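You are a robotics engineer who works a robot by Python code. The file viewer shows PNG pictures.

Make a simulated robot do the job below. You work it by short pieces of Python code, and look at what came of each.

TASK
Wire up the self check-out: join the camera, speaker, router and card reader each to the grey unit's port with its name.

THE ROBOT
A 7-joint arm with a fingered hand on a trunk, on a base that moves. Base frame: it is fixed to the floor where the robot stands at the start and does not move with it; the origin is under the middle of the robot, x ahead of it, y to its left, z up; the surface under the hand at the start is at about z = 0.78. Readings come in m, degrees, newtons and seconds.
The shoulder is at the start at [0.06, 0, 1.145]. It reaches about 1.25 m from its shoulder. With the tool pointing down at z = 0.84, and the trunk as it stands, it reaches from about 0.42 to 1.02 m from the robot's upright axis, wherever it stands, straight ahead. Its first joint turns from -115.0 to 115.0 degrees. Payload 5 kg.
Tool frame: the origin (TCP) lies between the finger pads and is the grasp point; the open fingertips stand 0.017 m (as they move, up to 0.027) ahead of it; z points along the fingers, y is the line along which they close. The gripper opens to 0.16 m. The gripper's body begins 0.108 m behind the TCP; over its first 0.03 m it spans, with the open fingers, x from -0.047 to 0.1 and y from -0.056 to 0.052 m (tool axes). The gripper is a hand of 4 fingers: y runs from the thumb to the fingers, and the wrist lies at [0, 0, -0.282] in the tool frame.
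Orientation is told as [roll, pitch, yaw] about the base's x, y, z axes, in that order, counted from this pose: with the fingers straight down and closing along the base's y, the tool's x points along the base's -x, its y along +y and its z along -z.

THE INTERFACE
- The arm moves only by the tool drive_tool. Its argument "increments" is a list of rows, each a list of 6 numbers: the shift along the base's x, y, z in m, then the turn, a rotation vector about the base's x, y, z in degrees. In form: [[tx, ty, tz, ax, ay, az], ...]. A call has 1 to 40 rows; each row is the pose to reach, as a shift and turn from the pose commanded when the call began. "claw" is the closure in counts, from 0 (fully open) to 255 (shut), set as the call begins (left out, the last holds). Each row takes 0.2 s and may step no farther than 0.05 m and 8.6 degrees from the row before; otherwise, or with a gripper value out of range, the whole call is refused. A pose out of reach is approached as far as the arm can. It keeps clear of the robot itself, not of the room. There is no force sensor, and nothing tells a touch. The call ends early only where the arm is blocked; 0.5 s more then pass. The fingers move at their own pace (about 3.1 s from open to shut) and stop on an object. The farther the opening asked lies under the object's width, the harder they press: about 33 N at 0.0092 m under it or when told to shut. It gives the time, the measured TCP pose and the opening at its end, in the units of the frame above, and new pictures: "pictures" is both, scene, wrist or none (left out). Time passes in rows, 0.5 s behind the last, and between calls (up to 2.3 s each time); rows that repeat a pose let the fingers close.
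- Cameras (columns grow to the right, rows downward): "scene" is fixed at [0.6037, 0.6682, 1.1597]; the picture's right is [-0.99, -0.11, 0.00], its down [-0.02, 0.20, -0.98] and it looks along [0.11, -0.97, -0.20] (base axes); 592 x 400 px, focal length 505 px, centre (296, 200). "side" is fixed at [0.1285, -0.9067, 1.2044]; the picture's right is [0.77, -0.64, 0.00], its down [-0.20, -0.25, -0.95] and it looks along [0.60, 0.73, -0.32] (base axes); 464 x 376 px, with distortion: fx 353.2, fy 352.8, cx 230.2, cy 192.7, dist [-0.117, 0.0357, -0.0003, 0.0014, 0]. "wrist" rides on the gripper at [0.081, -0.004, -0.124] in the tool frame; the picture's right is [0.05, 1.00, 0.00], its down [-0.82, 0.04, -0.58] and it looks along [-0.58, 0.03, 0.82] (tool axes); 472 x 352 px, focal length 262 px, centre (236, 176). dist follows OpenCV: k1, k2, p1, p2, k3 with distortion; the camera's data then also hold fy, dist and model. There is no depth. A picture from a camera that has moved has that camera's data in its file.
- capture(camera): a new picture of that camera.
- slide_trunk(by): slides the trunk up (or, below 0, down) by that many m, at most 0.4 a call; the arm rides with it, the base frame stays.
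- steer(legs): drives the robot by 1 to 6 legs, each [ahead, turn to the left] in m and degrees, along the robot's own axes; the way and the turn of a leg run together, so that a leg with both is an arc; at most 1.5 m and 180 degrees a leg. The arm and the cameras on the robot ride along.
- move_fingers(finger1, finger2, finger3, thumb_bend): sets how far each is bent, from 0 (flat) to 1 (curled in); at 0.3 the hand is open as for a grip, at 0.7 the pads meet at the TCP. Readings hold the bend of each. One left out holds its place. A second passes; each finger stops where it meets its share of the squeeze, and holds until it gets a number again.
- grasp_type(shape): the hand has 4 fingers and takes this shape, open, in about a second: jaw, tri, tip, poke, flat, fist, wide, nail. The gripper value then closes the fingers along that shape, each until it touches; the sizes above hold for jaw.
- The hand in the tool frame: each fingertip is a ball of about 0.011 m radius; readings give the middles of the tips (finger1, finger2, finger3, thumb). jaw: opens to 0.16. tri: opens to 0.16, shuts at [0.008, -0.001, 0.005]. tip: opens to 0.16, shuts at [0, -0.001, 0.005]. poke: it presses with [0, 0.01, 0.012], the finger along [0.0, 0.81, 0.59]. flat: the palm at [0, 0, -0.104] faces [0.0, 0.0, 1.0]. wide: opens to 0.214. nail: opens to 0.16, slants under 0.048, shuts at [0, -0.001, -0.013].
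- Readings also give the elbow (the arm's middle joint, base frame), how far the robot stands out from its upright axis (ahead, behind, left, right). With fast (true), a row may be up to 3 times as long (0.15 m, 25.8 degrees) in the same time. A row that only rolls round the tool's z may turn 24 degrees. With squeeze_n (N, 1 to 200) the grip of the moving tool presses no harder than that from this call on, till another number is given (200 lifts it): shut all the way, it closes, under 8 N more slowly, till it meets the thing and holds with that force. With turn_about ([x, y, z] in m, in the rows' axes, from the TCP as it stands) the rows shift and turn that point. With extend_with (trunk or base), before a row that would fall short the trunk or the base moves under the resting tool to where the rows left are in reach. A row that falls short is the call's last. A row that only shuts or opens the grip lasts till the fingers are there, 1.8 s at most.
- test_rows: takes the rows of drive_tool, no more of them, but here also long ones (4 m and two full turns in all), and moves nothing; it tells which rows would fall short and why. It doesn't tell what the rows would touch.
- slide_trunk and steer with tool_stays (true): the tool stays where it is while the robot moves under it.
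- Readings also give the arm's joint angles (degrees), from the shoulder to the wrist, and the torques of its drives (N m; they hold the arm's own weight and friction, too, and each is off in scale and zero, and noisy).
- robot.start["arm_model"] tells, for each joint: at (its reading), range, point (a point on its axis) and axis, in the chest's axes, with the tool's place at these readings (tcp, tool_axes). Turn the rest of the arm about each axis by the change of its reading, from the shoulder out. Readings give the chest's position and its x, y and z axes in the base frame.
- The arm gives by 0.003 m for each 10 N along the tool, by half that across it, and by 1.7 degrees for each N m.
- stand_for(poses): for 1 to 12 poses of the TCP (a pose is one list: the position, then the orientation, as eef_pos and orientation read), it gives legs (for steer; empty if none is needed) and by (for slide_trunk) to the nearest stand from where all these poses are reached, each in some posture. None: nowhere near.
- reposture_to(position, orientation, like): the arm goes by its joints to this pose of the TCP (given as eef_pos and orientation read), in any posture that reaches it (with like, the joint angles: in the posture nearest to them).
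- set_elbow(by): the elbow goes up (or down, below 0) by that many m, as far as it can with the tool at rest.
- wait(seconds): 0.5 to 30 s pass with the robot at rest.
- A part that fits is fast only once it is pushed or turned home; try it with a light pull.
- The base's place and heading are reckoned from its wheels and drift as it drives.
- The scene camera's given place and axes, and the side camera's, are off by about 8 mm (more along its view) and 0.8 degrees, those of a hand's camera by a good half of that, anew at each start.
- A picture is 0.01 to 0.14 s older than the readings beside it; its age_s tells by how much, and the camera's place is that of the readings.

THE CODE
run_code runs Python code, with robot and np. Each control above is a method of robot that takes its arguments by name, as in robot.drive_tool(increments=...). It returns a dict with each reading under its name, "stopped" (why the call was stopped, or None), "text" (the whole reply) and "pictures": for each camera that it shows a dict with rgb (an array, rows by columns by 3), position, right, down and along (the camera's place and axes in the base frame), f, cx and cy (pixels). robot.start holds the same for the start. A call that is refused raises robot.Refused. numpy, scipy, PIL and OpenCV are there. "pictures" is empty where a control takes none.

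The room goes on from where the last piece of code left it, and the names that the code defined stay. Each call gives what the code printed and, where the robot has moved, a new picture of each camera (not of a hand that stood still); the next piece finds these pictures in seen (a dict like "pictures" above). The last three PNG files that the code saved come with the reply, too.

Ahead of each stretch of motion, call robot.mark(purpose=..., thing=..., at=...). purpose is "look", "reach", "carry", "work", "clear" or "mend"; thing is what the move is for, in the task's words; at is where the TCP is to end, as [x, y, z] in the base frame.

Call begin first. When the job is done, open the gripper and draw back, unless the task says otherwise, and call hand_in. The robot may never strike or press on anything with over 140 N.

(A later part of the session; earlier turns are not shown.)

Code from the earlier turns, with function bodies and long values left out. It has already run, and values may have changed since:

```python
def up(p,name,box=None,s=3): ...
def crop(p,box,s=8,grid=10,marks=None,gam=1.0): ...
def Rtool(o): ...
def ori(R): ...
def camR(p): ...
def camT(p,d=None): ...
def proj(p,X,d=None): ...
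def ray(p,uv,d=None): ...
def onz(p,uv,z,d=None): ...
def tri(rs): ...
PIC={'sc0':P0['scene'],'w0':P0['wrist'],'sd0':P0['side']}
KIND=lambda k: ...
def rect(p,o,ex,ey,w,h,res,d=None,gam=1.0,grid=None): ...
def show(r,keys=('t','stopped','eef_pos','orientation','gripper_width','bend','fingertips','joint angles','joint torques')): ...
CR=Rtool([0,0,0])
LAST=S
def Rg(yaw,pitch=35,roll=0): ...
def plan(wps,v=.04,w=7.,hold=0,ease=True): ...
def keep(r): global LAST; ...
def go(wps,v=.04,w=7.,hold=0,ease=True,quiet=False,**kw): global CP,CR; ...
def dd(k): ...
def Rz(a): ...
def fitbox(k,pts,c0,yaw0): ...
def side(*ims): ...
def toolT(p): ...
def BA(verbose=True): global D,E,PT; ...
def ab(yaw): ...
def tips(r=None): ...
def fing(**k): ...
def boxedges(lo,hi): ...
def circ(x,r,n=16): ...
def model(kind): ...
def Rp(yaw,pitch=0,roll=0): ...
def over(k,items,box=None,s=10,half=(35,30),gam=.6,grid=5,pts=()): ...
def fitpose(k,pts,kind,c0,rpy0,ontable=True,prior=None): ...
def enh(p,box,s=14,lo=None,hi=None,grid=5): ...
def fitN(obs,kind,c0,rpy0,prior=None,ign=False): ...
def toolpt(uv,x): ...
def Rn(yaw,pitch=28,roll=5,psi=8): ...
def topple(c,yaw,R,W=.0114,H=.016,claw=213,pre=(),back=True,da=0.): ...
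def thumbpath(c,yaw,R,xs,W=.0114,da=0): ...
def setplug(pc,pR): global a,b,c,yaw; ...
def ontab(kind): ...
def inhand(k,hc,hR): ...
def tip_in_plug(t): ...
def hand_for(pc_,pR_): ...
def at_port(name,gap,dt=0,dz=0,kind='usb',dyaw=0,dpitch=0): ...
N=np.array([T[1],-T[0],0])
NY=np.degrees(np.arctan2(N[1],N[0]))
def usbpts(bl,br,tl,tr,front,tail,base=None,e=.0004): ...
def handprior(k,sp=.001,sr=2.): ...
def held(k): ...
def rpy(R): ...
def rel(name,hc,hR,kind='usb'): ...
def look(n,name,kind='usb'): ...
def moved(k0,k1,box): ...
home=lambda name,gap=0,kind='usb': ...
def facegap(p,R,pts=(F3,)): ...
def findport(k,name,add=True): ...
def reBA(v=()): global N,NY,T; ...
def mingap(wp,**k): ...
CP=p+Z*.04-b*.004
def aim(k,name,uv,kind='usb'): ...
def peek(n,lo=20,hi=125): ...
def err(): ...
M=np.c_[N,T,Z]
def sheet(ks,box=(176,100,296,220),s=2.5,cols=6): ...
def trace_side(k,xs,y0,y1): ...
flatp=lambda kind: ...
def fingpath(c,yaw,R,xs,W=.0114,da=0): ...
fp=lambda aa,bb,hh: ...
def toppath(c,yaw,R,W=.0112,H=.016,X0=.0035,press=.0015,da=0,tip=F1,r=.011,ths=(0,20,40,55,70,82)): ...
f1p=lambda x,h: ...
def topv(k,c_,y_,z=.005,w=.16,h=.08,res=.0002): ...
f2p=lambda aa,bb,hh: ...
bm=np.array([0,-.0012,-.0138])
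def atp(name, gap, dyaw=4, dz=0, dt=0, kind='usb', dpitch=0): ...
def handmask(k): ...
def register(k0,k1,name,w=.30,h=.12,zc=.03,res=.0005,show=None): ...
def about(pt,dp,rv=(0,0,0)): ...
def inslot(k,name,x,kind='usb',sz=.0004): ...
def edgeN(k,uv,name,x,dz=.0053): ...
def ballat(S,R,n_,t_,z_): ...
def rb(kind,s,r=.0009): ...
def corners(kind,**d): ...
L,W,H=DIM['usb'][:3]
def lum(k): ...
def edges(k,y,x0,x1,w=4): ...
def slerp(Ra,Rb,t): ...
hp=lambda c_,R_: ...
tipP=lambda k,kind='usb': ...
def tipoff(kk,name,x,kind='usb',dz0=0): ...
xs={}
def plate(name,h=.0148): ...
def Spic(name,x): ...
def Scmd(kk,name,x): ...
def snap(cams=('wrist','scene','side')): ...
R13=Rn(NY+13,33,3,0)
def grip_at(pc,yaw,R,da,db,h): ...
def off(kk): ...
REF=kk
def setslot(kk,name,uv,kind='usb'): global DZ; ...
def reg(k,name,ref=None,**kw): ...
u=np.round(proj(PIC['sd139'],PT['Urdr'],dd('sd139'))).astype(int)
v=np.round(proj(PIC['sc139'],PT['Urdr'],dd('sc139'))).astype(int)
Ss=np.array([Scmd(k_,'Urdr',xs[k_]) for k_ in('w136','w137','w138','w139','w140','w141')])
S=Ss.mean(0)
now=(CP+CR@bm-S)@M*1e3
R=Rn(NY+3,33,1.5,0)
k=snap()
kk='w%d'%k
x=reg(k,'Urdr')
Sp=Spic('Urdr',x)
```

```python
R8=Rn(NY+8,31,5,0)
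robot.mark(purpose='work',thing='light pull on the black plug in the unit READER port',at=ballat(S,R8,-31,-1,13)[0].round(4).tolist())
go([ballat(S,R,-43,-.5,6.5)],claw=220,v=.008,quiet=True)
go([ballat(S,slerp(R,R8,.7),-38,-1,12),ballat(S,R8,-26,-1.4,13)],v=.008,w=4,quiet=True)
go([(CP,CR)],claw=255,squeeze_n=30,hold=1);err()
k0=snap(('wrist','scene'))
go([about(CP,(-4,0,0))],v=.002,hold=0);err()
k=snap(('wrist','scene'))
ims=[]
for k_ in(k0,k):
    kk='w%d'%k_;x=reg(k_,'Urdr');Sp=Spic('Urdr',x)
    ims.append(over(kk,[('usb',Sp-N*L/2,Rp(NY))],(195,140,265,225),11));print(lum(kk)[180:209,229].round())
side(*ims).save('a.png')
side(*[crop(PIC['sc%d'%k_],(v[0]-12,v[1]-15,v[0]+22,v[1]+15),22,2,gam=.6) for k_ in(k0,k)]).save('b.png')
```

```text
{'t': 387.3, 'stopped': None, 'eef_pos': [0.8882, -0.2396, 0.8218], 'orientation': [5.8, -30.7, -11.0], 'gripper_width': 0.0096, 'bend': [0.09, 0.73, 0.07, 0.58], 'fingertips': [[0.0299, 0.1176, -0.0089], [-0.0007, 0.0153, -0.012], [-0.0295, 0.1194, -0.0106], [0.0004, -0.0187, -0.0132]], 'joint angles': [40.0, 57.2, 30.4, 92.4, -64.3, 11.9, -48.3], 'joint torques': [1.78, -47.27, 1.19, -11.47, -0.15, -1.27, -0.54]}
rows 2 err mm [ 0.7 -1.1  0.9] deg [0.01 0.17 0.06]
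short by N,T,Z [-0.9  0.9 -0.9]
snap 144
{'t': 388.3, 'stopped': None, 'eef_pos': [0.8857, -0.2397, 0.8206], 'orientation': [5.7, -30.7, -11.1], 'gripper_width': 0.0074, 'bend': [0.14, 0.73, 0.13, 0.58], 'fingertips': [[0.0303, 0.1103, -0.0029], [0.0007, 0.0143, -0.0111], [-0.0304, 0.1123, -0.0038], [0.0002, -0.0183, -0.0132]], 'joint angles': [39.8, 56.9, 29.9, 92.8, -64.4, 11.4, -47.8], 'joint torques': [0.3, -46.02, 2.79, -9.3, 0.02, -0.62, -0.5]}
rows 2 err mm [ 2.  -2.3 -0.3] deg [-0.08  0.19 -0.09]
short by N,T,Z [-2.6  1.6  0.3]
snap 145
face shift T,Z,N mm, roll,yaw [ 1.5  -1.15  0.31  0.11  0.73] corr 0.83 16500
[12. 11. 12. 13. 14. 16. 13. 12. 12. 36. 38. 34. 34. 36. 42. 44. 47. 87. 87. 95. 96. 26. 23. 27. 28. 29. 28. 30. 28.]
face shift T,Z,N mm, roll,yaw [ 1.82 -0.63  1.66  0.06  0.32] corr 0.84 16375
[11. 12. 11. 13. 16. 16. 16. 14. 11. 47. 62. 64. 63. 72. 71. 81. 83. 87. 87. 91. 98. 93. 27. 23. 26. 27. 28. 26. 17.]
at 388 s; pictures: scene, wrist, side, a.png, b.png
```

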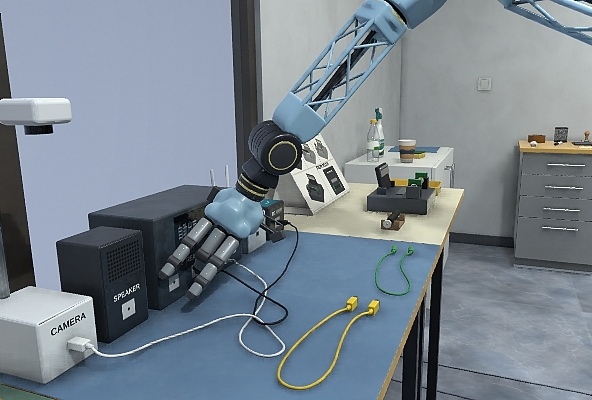

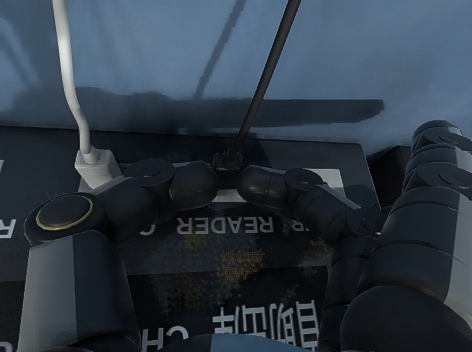

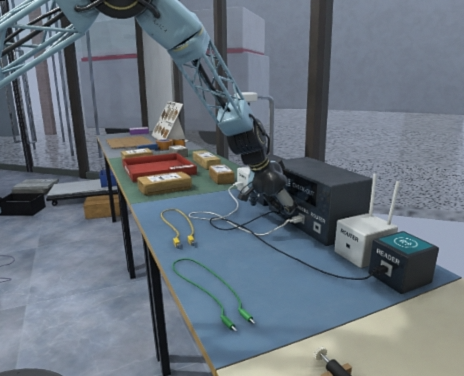

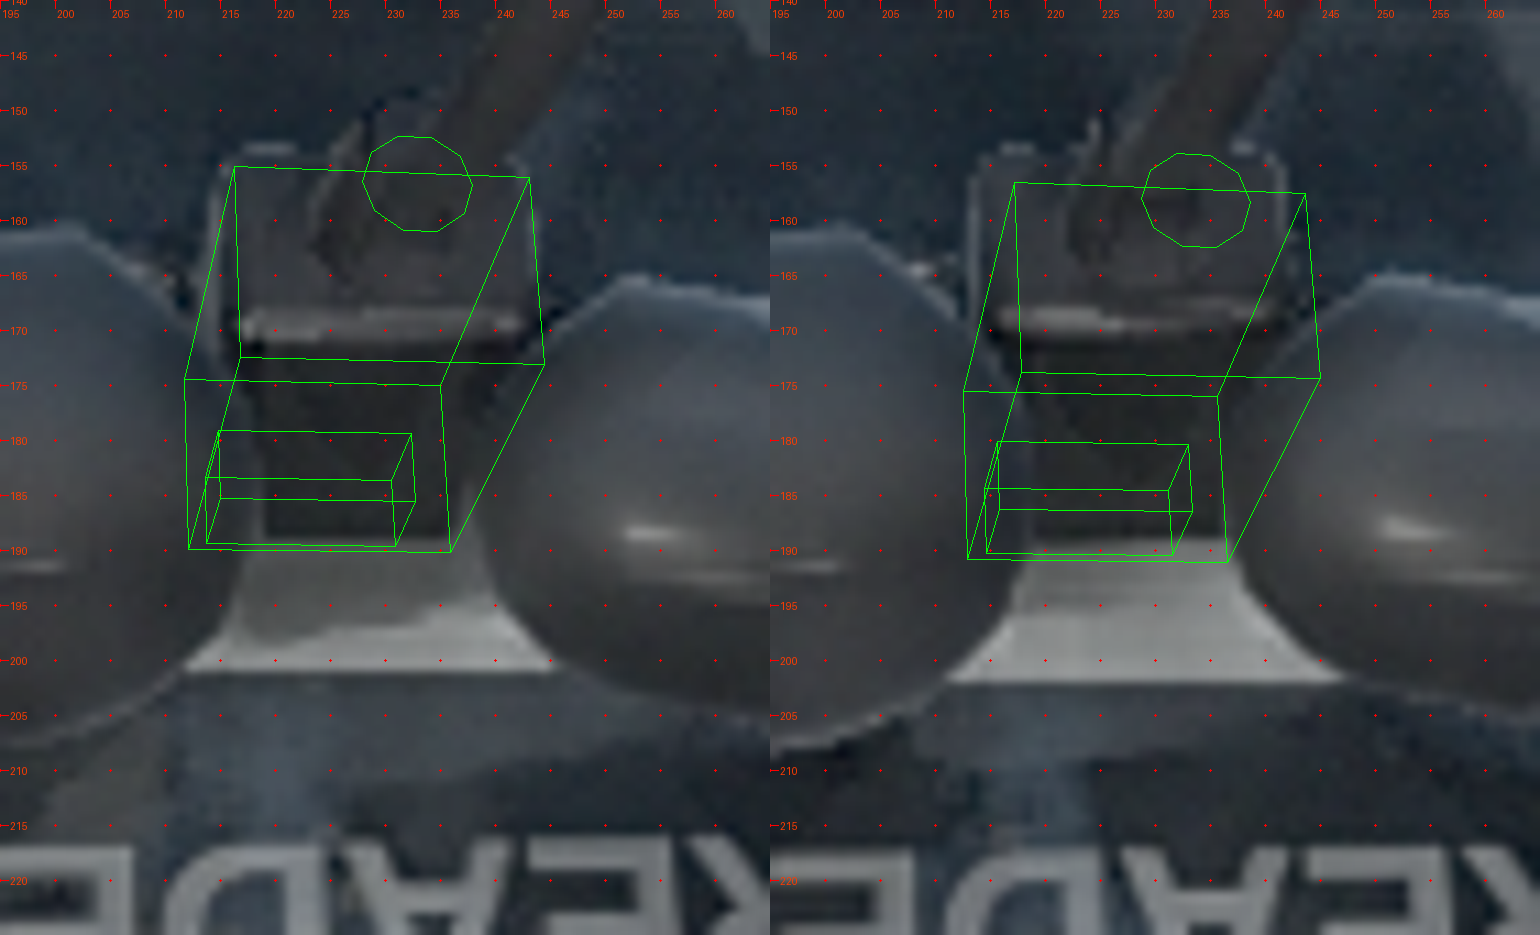

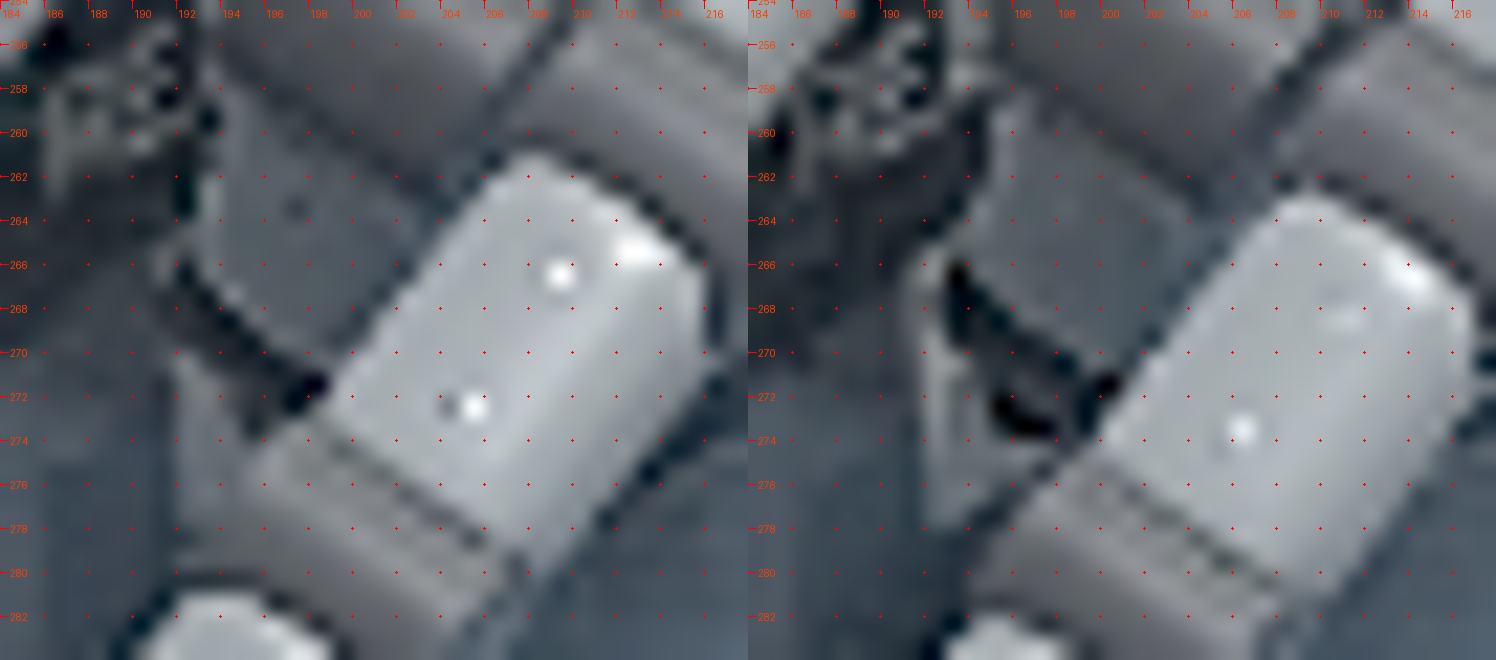

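```python
go([about(CP,(-3,.5,1.5))],v=.002,hold=1);err()
k=snap(('wrist','scene'));kk='w%d'%k;x=reg(k,'Urdr');Sp=Spic('Urdr',x)
side(over(kk,[('usb',Sp-N*L/2,Rp(NY))],(195,140,265,225),11),enh(PIC[kk],(195,140,265,225),11,lo=0,hi=70)).save('a.png');print(lum(kk)[180:209,229].round())
side(*[crop(PIC['sc%d'%k_],(v[0]-12,v[1]-15,v[0]+22,v[1]+15),22,2,gam=.6) for k_ in(k-1,k)]).save('b.png')
```

```text
{'t': 389.4, 'stopped': None, 'eef_pos': [0.8831, -0.238, 0.8221], 'orientation': [5.6, -30.7, -11.1], 'gripper_width': 0.0046, 'bend': [0.2, 0.73, 0.13, 0.58], 'fingertips': [[0.0299, 0.1025, 0.0012], [-0.0005, 0.0133, -0.011], [-0.0298, 0.1118, -0.0042], [-0.0003, -0.018, -0.0135]], 'joint angles': [39.6, 56.3, 29.4, 93.4, -64.5, 11.0, -47.3], 'joint torques': [-0.73, -45.92, 4.3, -9.37, 0.2, -1.21, -0.48]}
rows 3 err mm [ 2.2 -1.9 -0.3] deg [-0.16  0.2  -0.14]
short by N,T,Z [-2.6  1.2  0.3]
snap 146
face shift T,Z,N mm, roll,yaw [1.48 0.21 1.66 0.07 0.39] corr 0.87 16133
[11. 11. 12. 12. 13. 15. 12. 13. 62. 90. 84. 82. 82. 81. 85. 86. 87. 84. 87. 89. 98. 35.  6.  9. 11. 11. 12. 12. 12.]
at 390 s; pictures: scene, wrist, side, a.png, b.png
```

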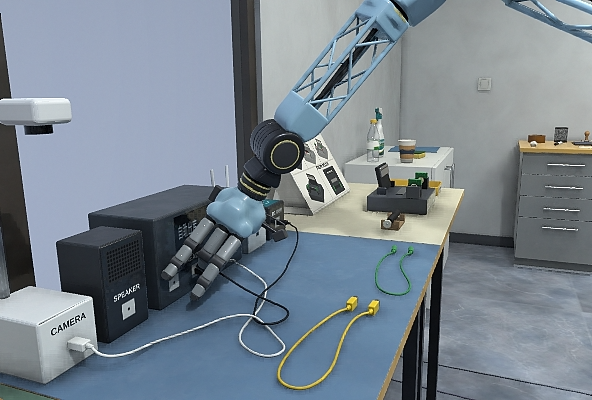

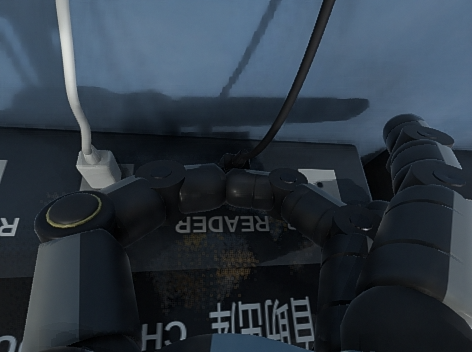

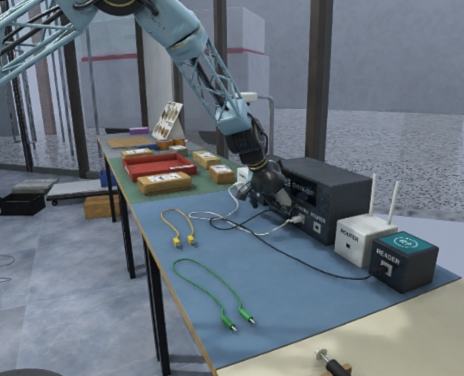

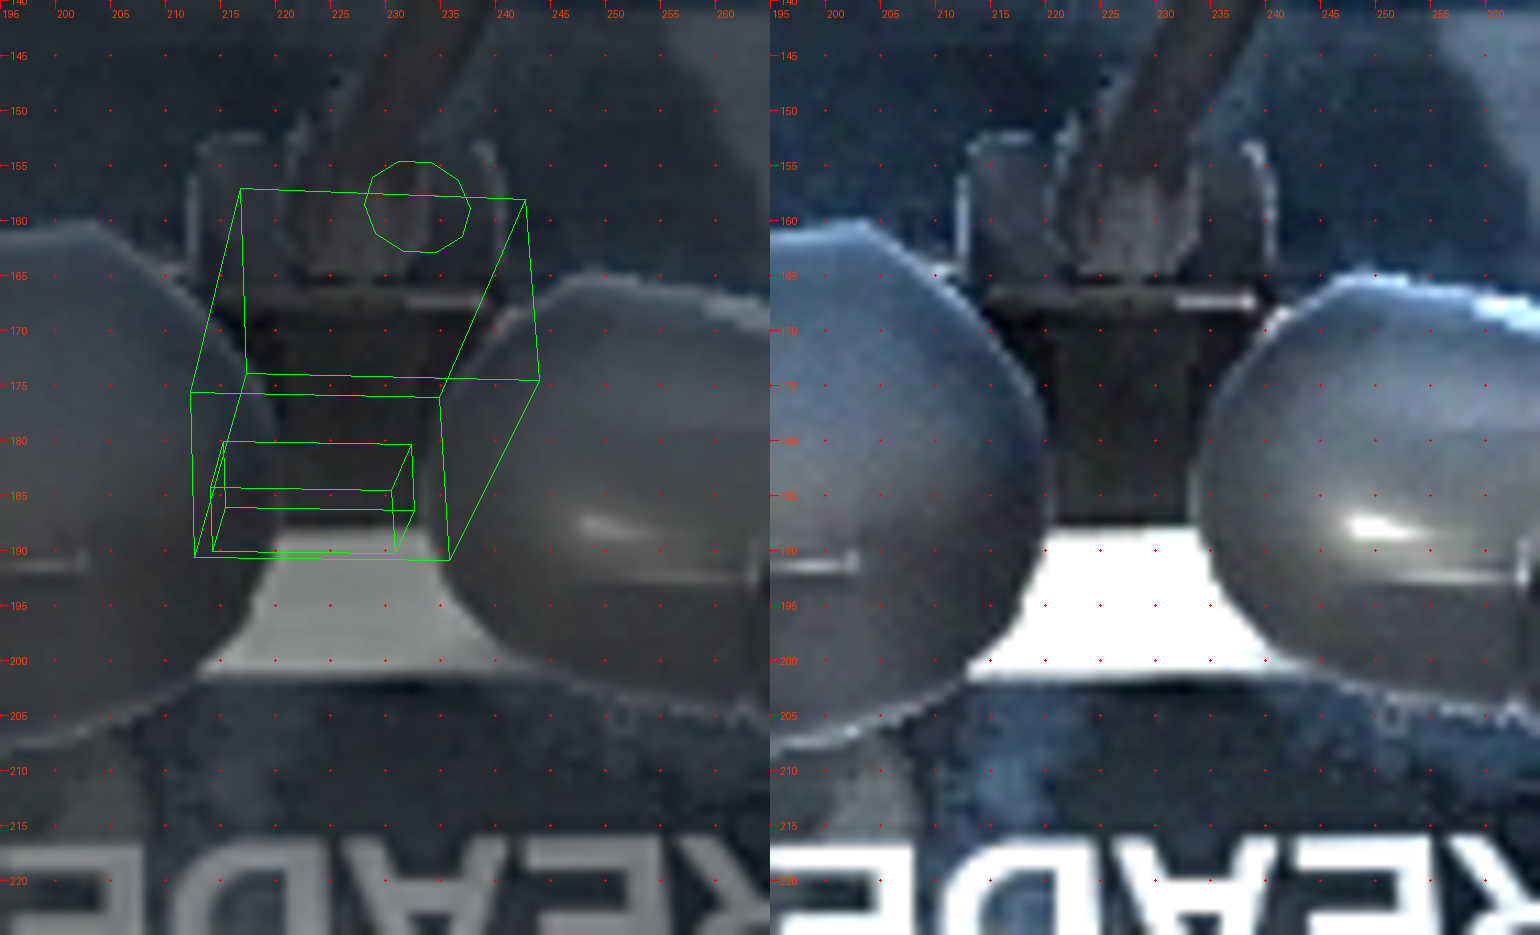

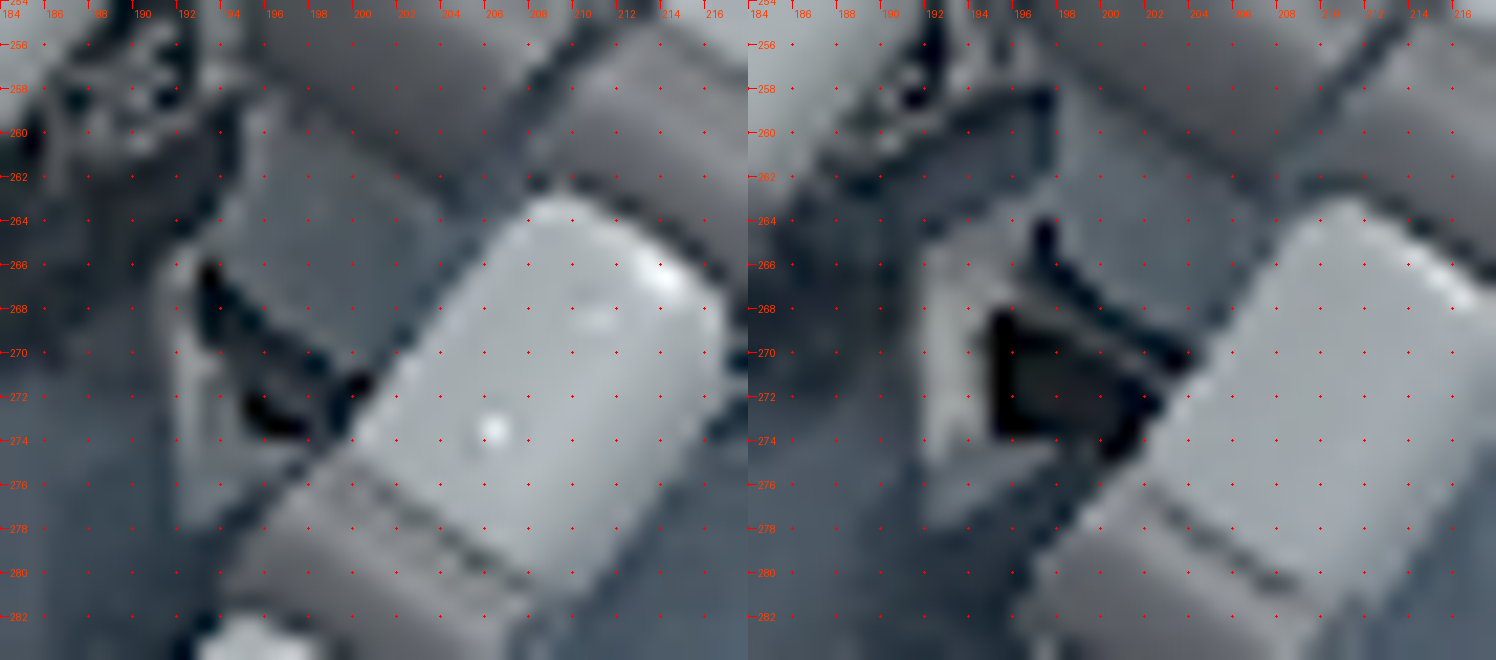

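```python
k=snap();kk='w%d'%k;x=reg(k,'Urdr');Sp=Spic('Urdr',x)
side(over(kk,[('usb',Sp-N*L/2,Rp(NY))],(195,125,280,225),9),enh(PIC[kk],(195,125,280,225),9,lo=0,hi=60)).save('a.png')
side(*[crop(PIC['sc%d'%k_],(v[0]-15,v[1]-20,v[0]+45,v[1]+25),13,5,gam=.6) for k_ in(k-1,k)]).save('b.png')
side(*[crop(PIC[k_],(u[0]-40,u[1]-25,u[0]+25,u[1]+25),12,10,gam=.6) for k_ in('sd143','sd%d'%k)]).save('c.png')
```

```text
snap 147
face shift T,Z,N mm, roll,yaw [ 0.35 -0.44  0.6  -0.04 -0.22] corr 0.86 16629
at 391 s; pictures: a.png, b.png, c.png
```

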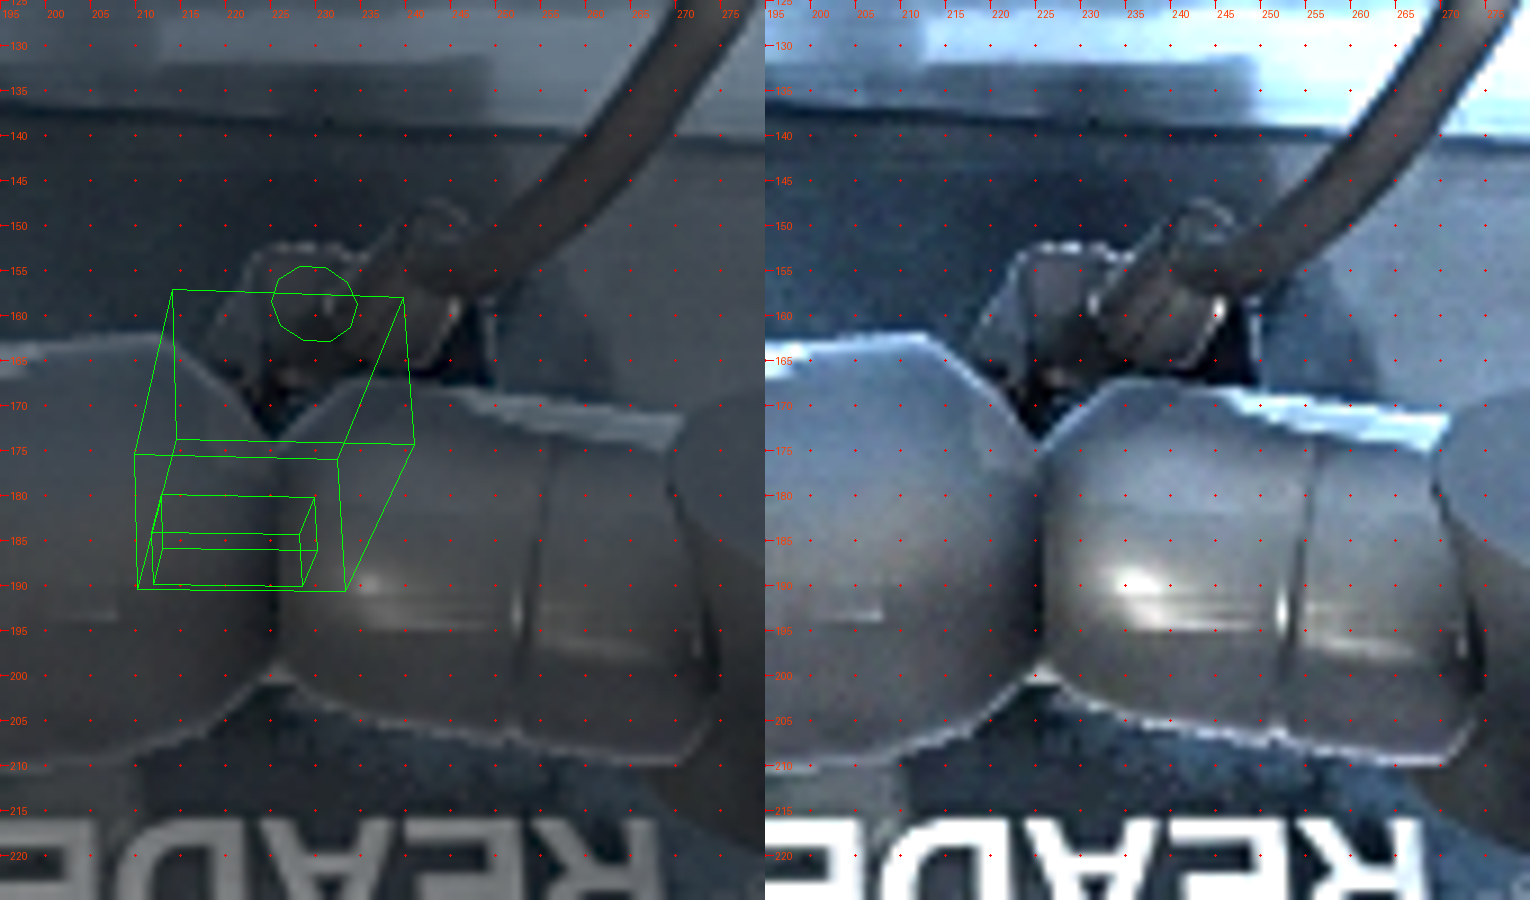

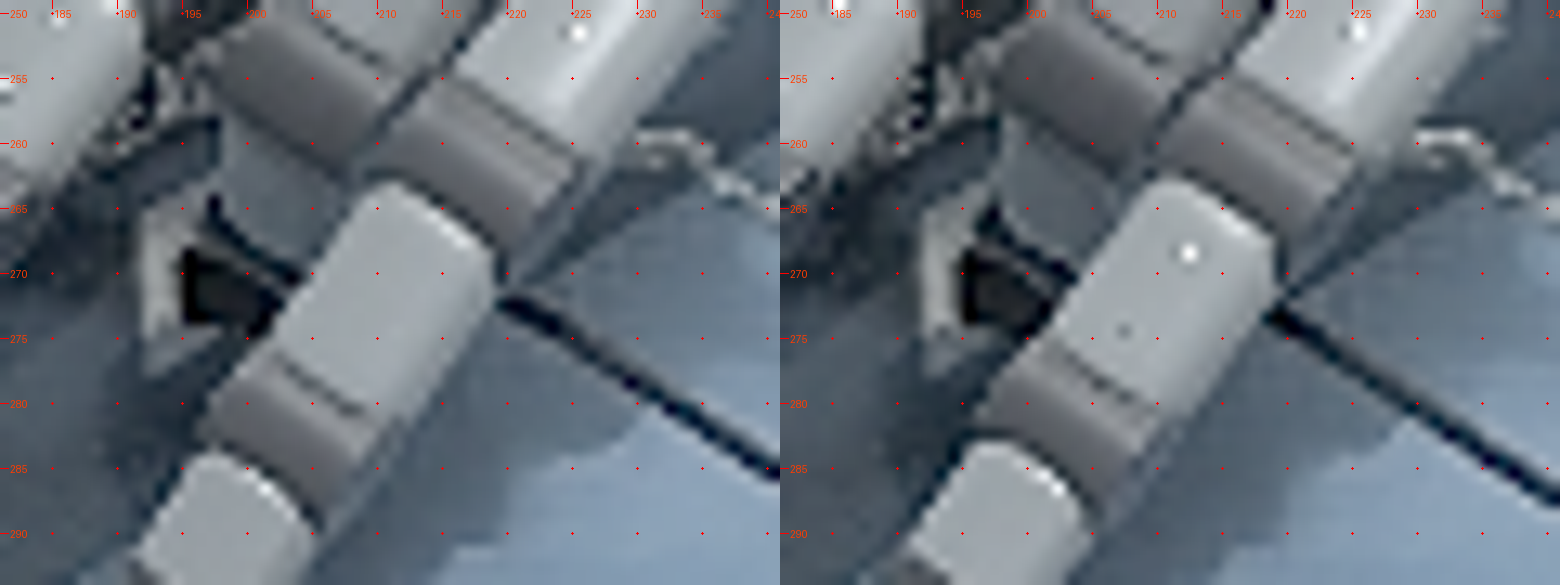

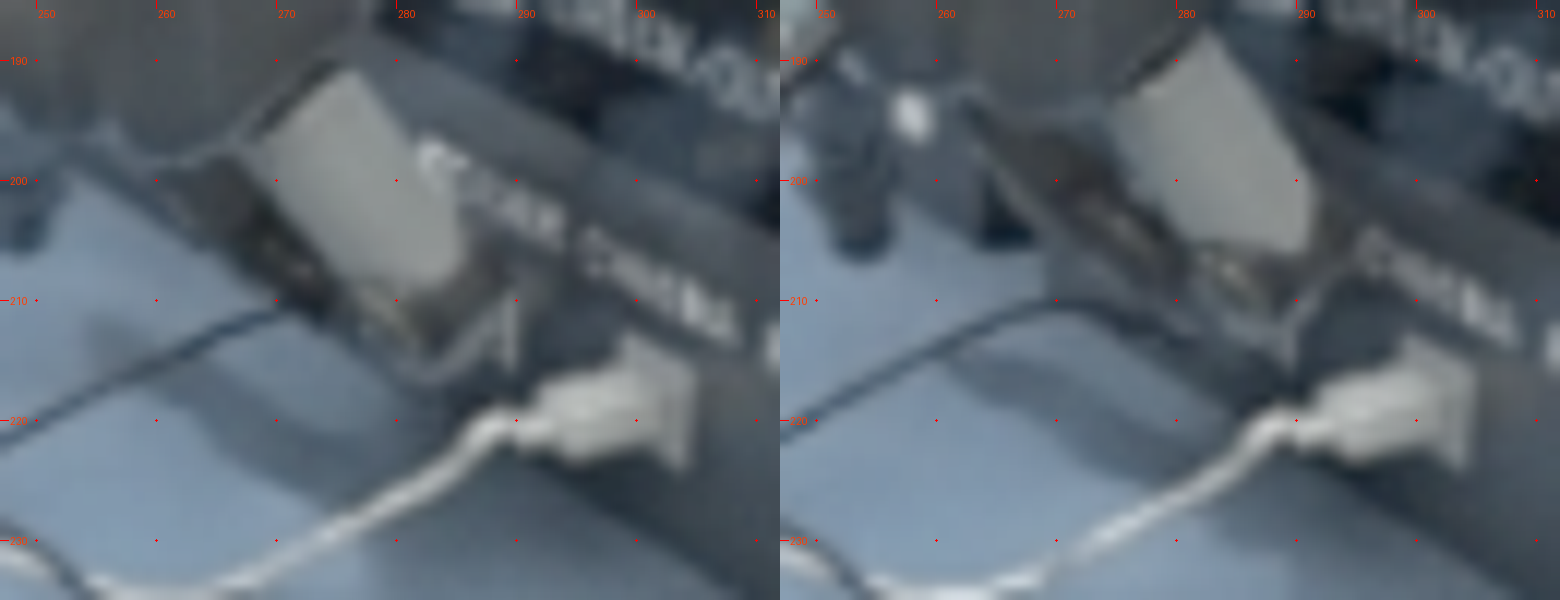

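```python
robot.mark(purpose='mend',thing='press the black plug in the unit READER port square again',at=ballat(S,R,-41,0,6)[0].round(4).tolist())
go([about(CP,(-1,0,2.5))],claw=215,quiet=True)
R=Rn(NY+3,33,2,0)
go([ballat(S,slerp(CR,R,.4),-41,0,16),ballat(S,R,-49,0,10)],v=.008,hold=0);err()
k=snap();kk='w%d'%k
x=reg(k,'Urdr');Sp=Spic('Urdr',x)
side(over(kk,[('usb',Sp-N*L/2,Rp(NY))],(195,145,265,230),11),enh(PIC[kk],(195,145,265,230),11,lo=0,hi=70)).save('a.png')
side(*[crop(PIC[k_],(v[0]-12,v[1]-15,v[0]+22,v[1]+15),22,2,gam=.6) for k_ in('sc143','sc%d'%k)]).save('b.png')
```

```text
{'t': 393.0, 'stopped': None, 'eef_pos': [0.8659, -0.2334, 0.819], 'orientation': [2.4, -32.9, -14.3], 'gripper_width': 0.025, 'bend': [0.02, 0.69, 0.02, 0.54], 'fingertips': [[0.0306, 0.1245, -0.0153], [0.0001, 0.023, -0.0108], [-0.03, 0.1238, -0.0131], [0.0001, -0.026, -0.0141]], 'joint angles': [18.4, 50.7, 1.3, 98.4, -61.9, -3.7, -31.4], 'joint torques': [-0.91, -46.12, -3.83, -12.92, 0.15, -1.24, -0.5]}
rows 4 err mm [-0.2 -1.3  0.9] deg [0.03 0.07 0.09]
short by N,T,Z [-0.1  1.3 -0.9]
snap 148
face shift T,Z,N mm, roll,yaw [1.19 0.16 1.19 0.04 0.17] corr 0.94 21413
at 393 s; pictures: scene, wrist, side, a.png, b.png
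```

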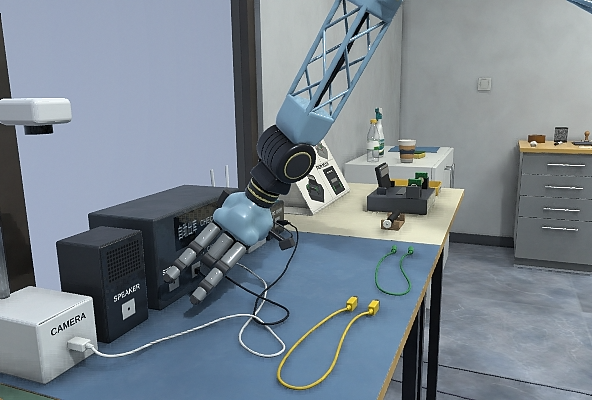

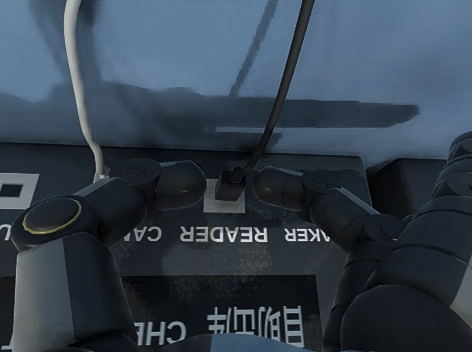

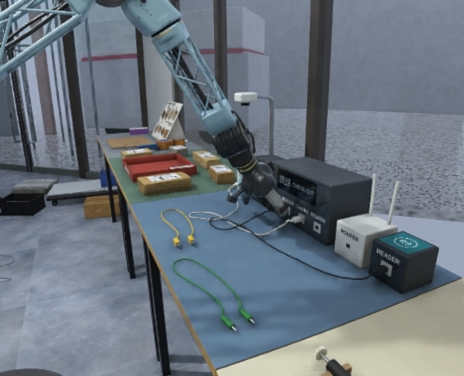

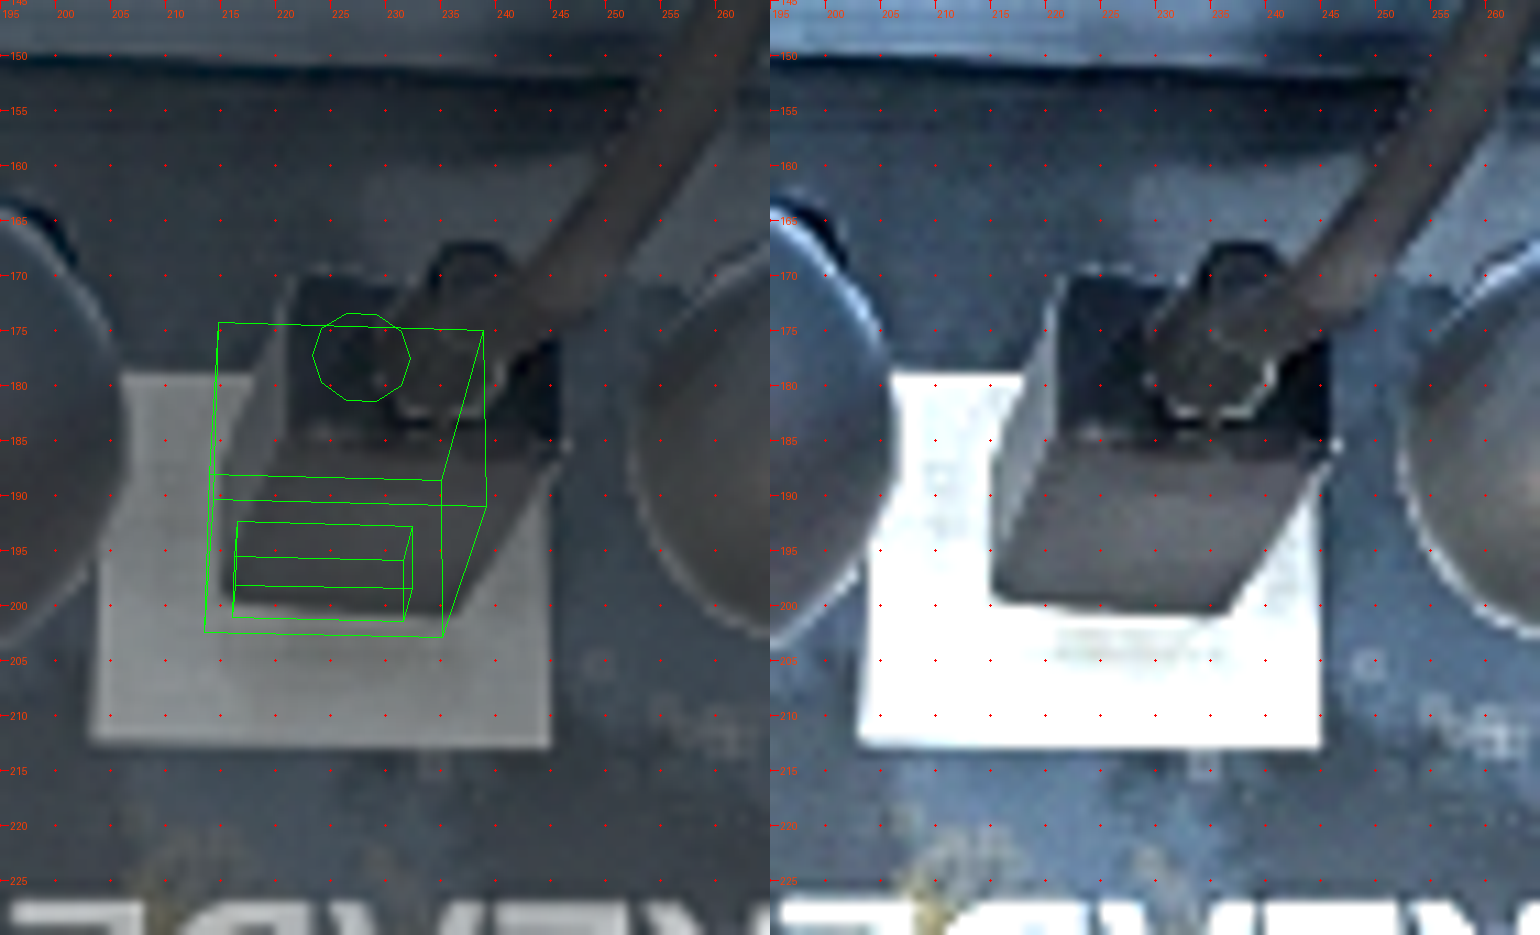

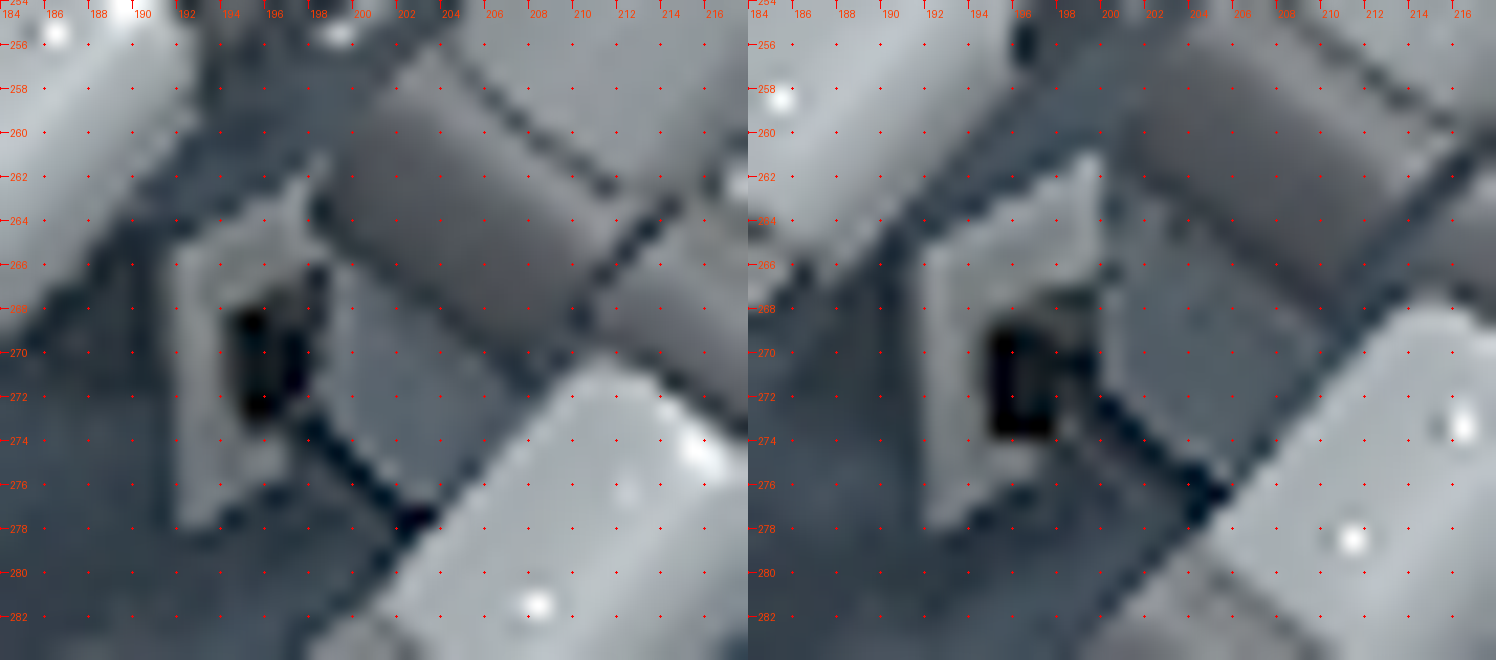

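```python
go([ballat(S,R,-48,4.5,6.5)],claw=244,v=.005,hold=1,quiet=True)
go([ballat(S,R,-43,2.5,6.8),ballat(S,R,-39,1.2,6.8),ballat(S,R,-32.5,1.3,6.2)],v=.003,hold=1);err()
k=snap();kk='w%d'%k
x=reg(k,'Urdr');Sp=Spic('Urdr',x)
print('ball',(np.array(LAST['eef_pos'])+CR@bm-S)@M*1e3)
side(over(kk,[('usb',Sp-N*L/2,Rp(NY))],(195,145,265,230),11),enh(PIC[kk],(195,145,265,230),11,lo=0,hi=70)).save('a.png')
side(*[crop(PIC[k_],(v[0]-12,v[1]-15,v[0]+22,v[1]+15),22,2,gam=.6) for k_ in('sc143','sc%d'%k)]).save('b.png')
for k_ in('sc143','sc%d'%k):print(lum(k_)[269:273,191:199].round())
```

```text
{'t': 396.3, 'stopped': None, 'eef_pos': [0.8732, -0.2374, 0.8156], 'orientation': [2.1, -32.7, -14.7], 'gripper_width': 0.0077, 'bend': [0.02, 0.73, 0.02, 0.87], 'fingertips': [[0.0305, 0.1252, -0.0148], [0.0001, 0.0133, -0.0115], [-0.0308, 0.125, -0.0141], [0.0003, -0.0142, -0.0155]], 'joint angles': [19.7, 51.7, 3.1, 96.7, -62.6, -1.9, -31.3], 'joint torques': [-2.55, -54.88, -1.43, -27.42, 0.08, -5.25, -0.51]}
rows 8 err mm [-9.2 -1.9  1.3] deg [-0.16  0.33 -0.48]
short by N,T,Z [ 8.3  4.4 -1.3]
snap 149
face shift T,Z,N mm, roll,yaw [1.18 1.07 0.26 0.02 0.02] corr 0.9 20959
ball [-40.7671  -3.0916   7.5164]
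[[34. 77. 86. 21.  3.  7.  2. 35.]
 [26. 74. 76. 23.  5.  8.  2. 25.]
 [19. 66. 74. 26.  4.  6.  1. 56.]
 [22. 69. 73. 40.  0.  2. 28. 30.]]
[[29. 73. 80.  6.  6.  9.  3. 55.]
 [26. 74. 74. 25.  6.  8.  4. 55.]
 [23. 68. 75. 23.  1.  6. 11. 43.]
 [20. 70. 73. 41.  0.  5. 14.  6.]]
at 396 s; pictures: scene, wrist, side, a.png, b.png
```

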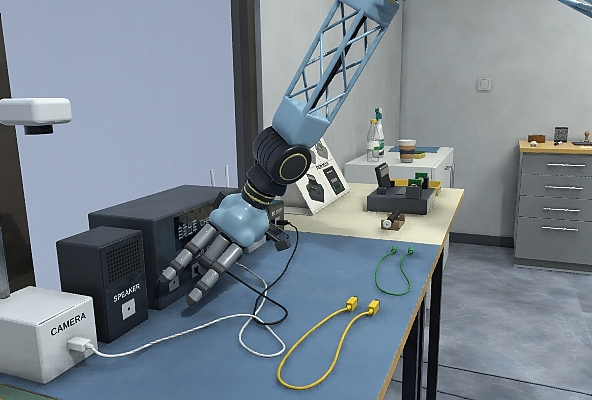

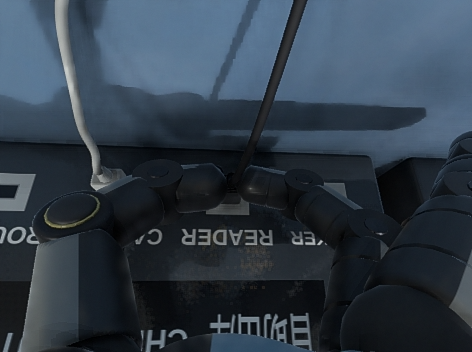

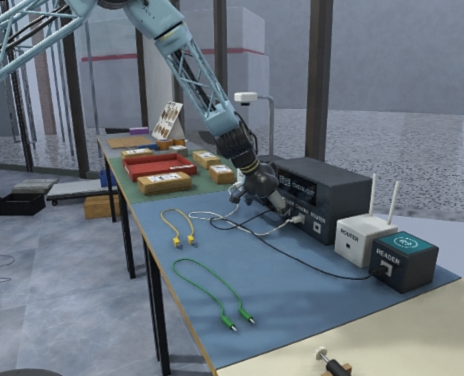

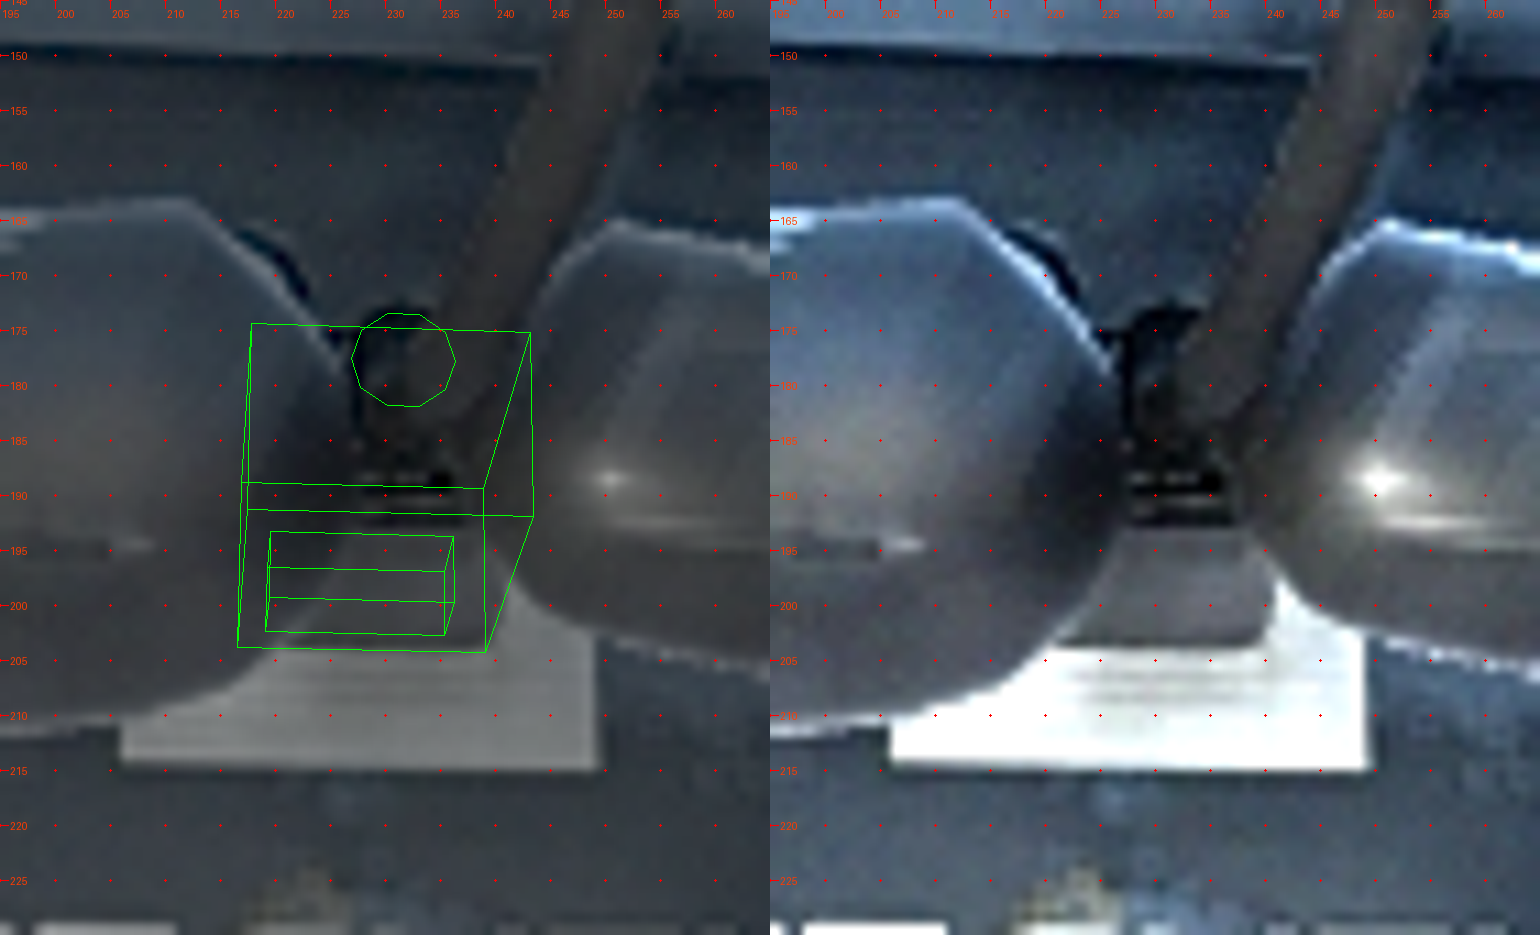

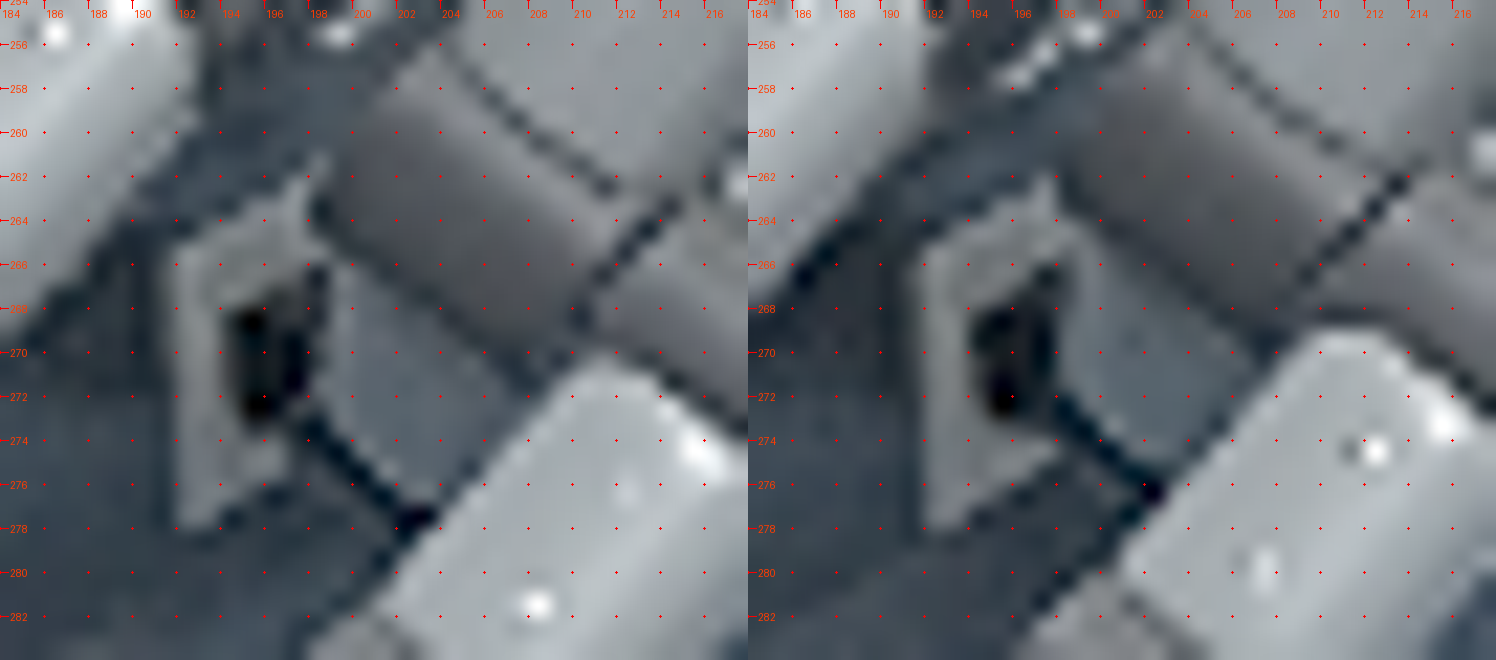

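```python
def onx(kk,uv,x):
    c_,v_=ray(PIC[kk],uv,dd(kk));Rt,pt=toolT(PIC[kk]);c_=Rt.T@(c_-pt);v_=Rt.T@v_
    return c_+v_*(x-c_[0])/v_[0]
for nm,uv,x_ in(('dist',(153,172.5),.0135),('distL',(127.5,176),.0135),('distR',(178,170),.0135),('knk',(67,209),.0175),('knkL',(28,225),.0175),('knkR',(110,208),.0175),('edge1',(92,191),.011),('edge2',(125,175),.011)):
    print(nm,np.round(onx('w139',uv,x_)*1e3,1))
print(np.round(onx('w139',(222,186),0)*1e3,1))
def thumbpts(dy=0):
    A=np.array([0,-.0415+dy,-.0125]);B=np.array([0,-.073+dy*.6,-.041]);return A,B
```

```text
dist [ 13.5 -39.2 -22.2]
distL [ 13.5 -50.5 -26.1]
distR [ 13.5 -27.3 -18.9]
knk [ 17.5 -63.1 -55.2]
knkL [ 17.5 -72.1 -64.2]
knkR [ 17.5 -47.3 -53.7]
edge1 [ 11.  -63.9 -35.7]
edge2 [ 11.  -53.6 -21.9]
[  0.   -4.6 -13.1]
at 396 s; pictures: none, as the robot has not moved
```

```python
robot.mark(purpose='work',thing='light pull on the black plug in the unit READER port',at=ballat(S,R13,-25,0,1)[0].round(4).tolist())
go([ballat(S,R,-44,0,7.5)],claw=216,v=.008,quiet=True)
go([ballat(S,slerp(R,R13,.7),-32,.3,4),ballat(S,R13,-21,.5,.8)],v=.008,w=4,quiet=True);err()
k=snap(('wrist',));kk='w%d'%k;x=reg(k,'Urdr');Sp=Spic('Urdr',x)
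Rt,pt=toolT(PIC[kk]);print('balls',(pt+np.array(LAST['fingertips'])[[1,3]]@Rt.T-Sp)@M*1e3)
side(over(kk,[('usb',Sp-N*L/2,Rp(NY))],(195,145,265,230),11),enh(PIC[kk],(195,145,265,230),11,lo=0,hi=70)).save('a.png')
```

```text
short by N,T,Z [ 0.3  1.  -0.4]
snap 150
face shift T,Z,N mm, roll,yaw [0.58 0.32 0.77 0.03 0.25] corr 0.85 20140
balls [[-25.5384  23.8672   1.8763]
 [-16.646  -23.0893   0.0923]]
at 399 s; pictures: scene, wrist, side, a.png
```

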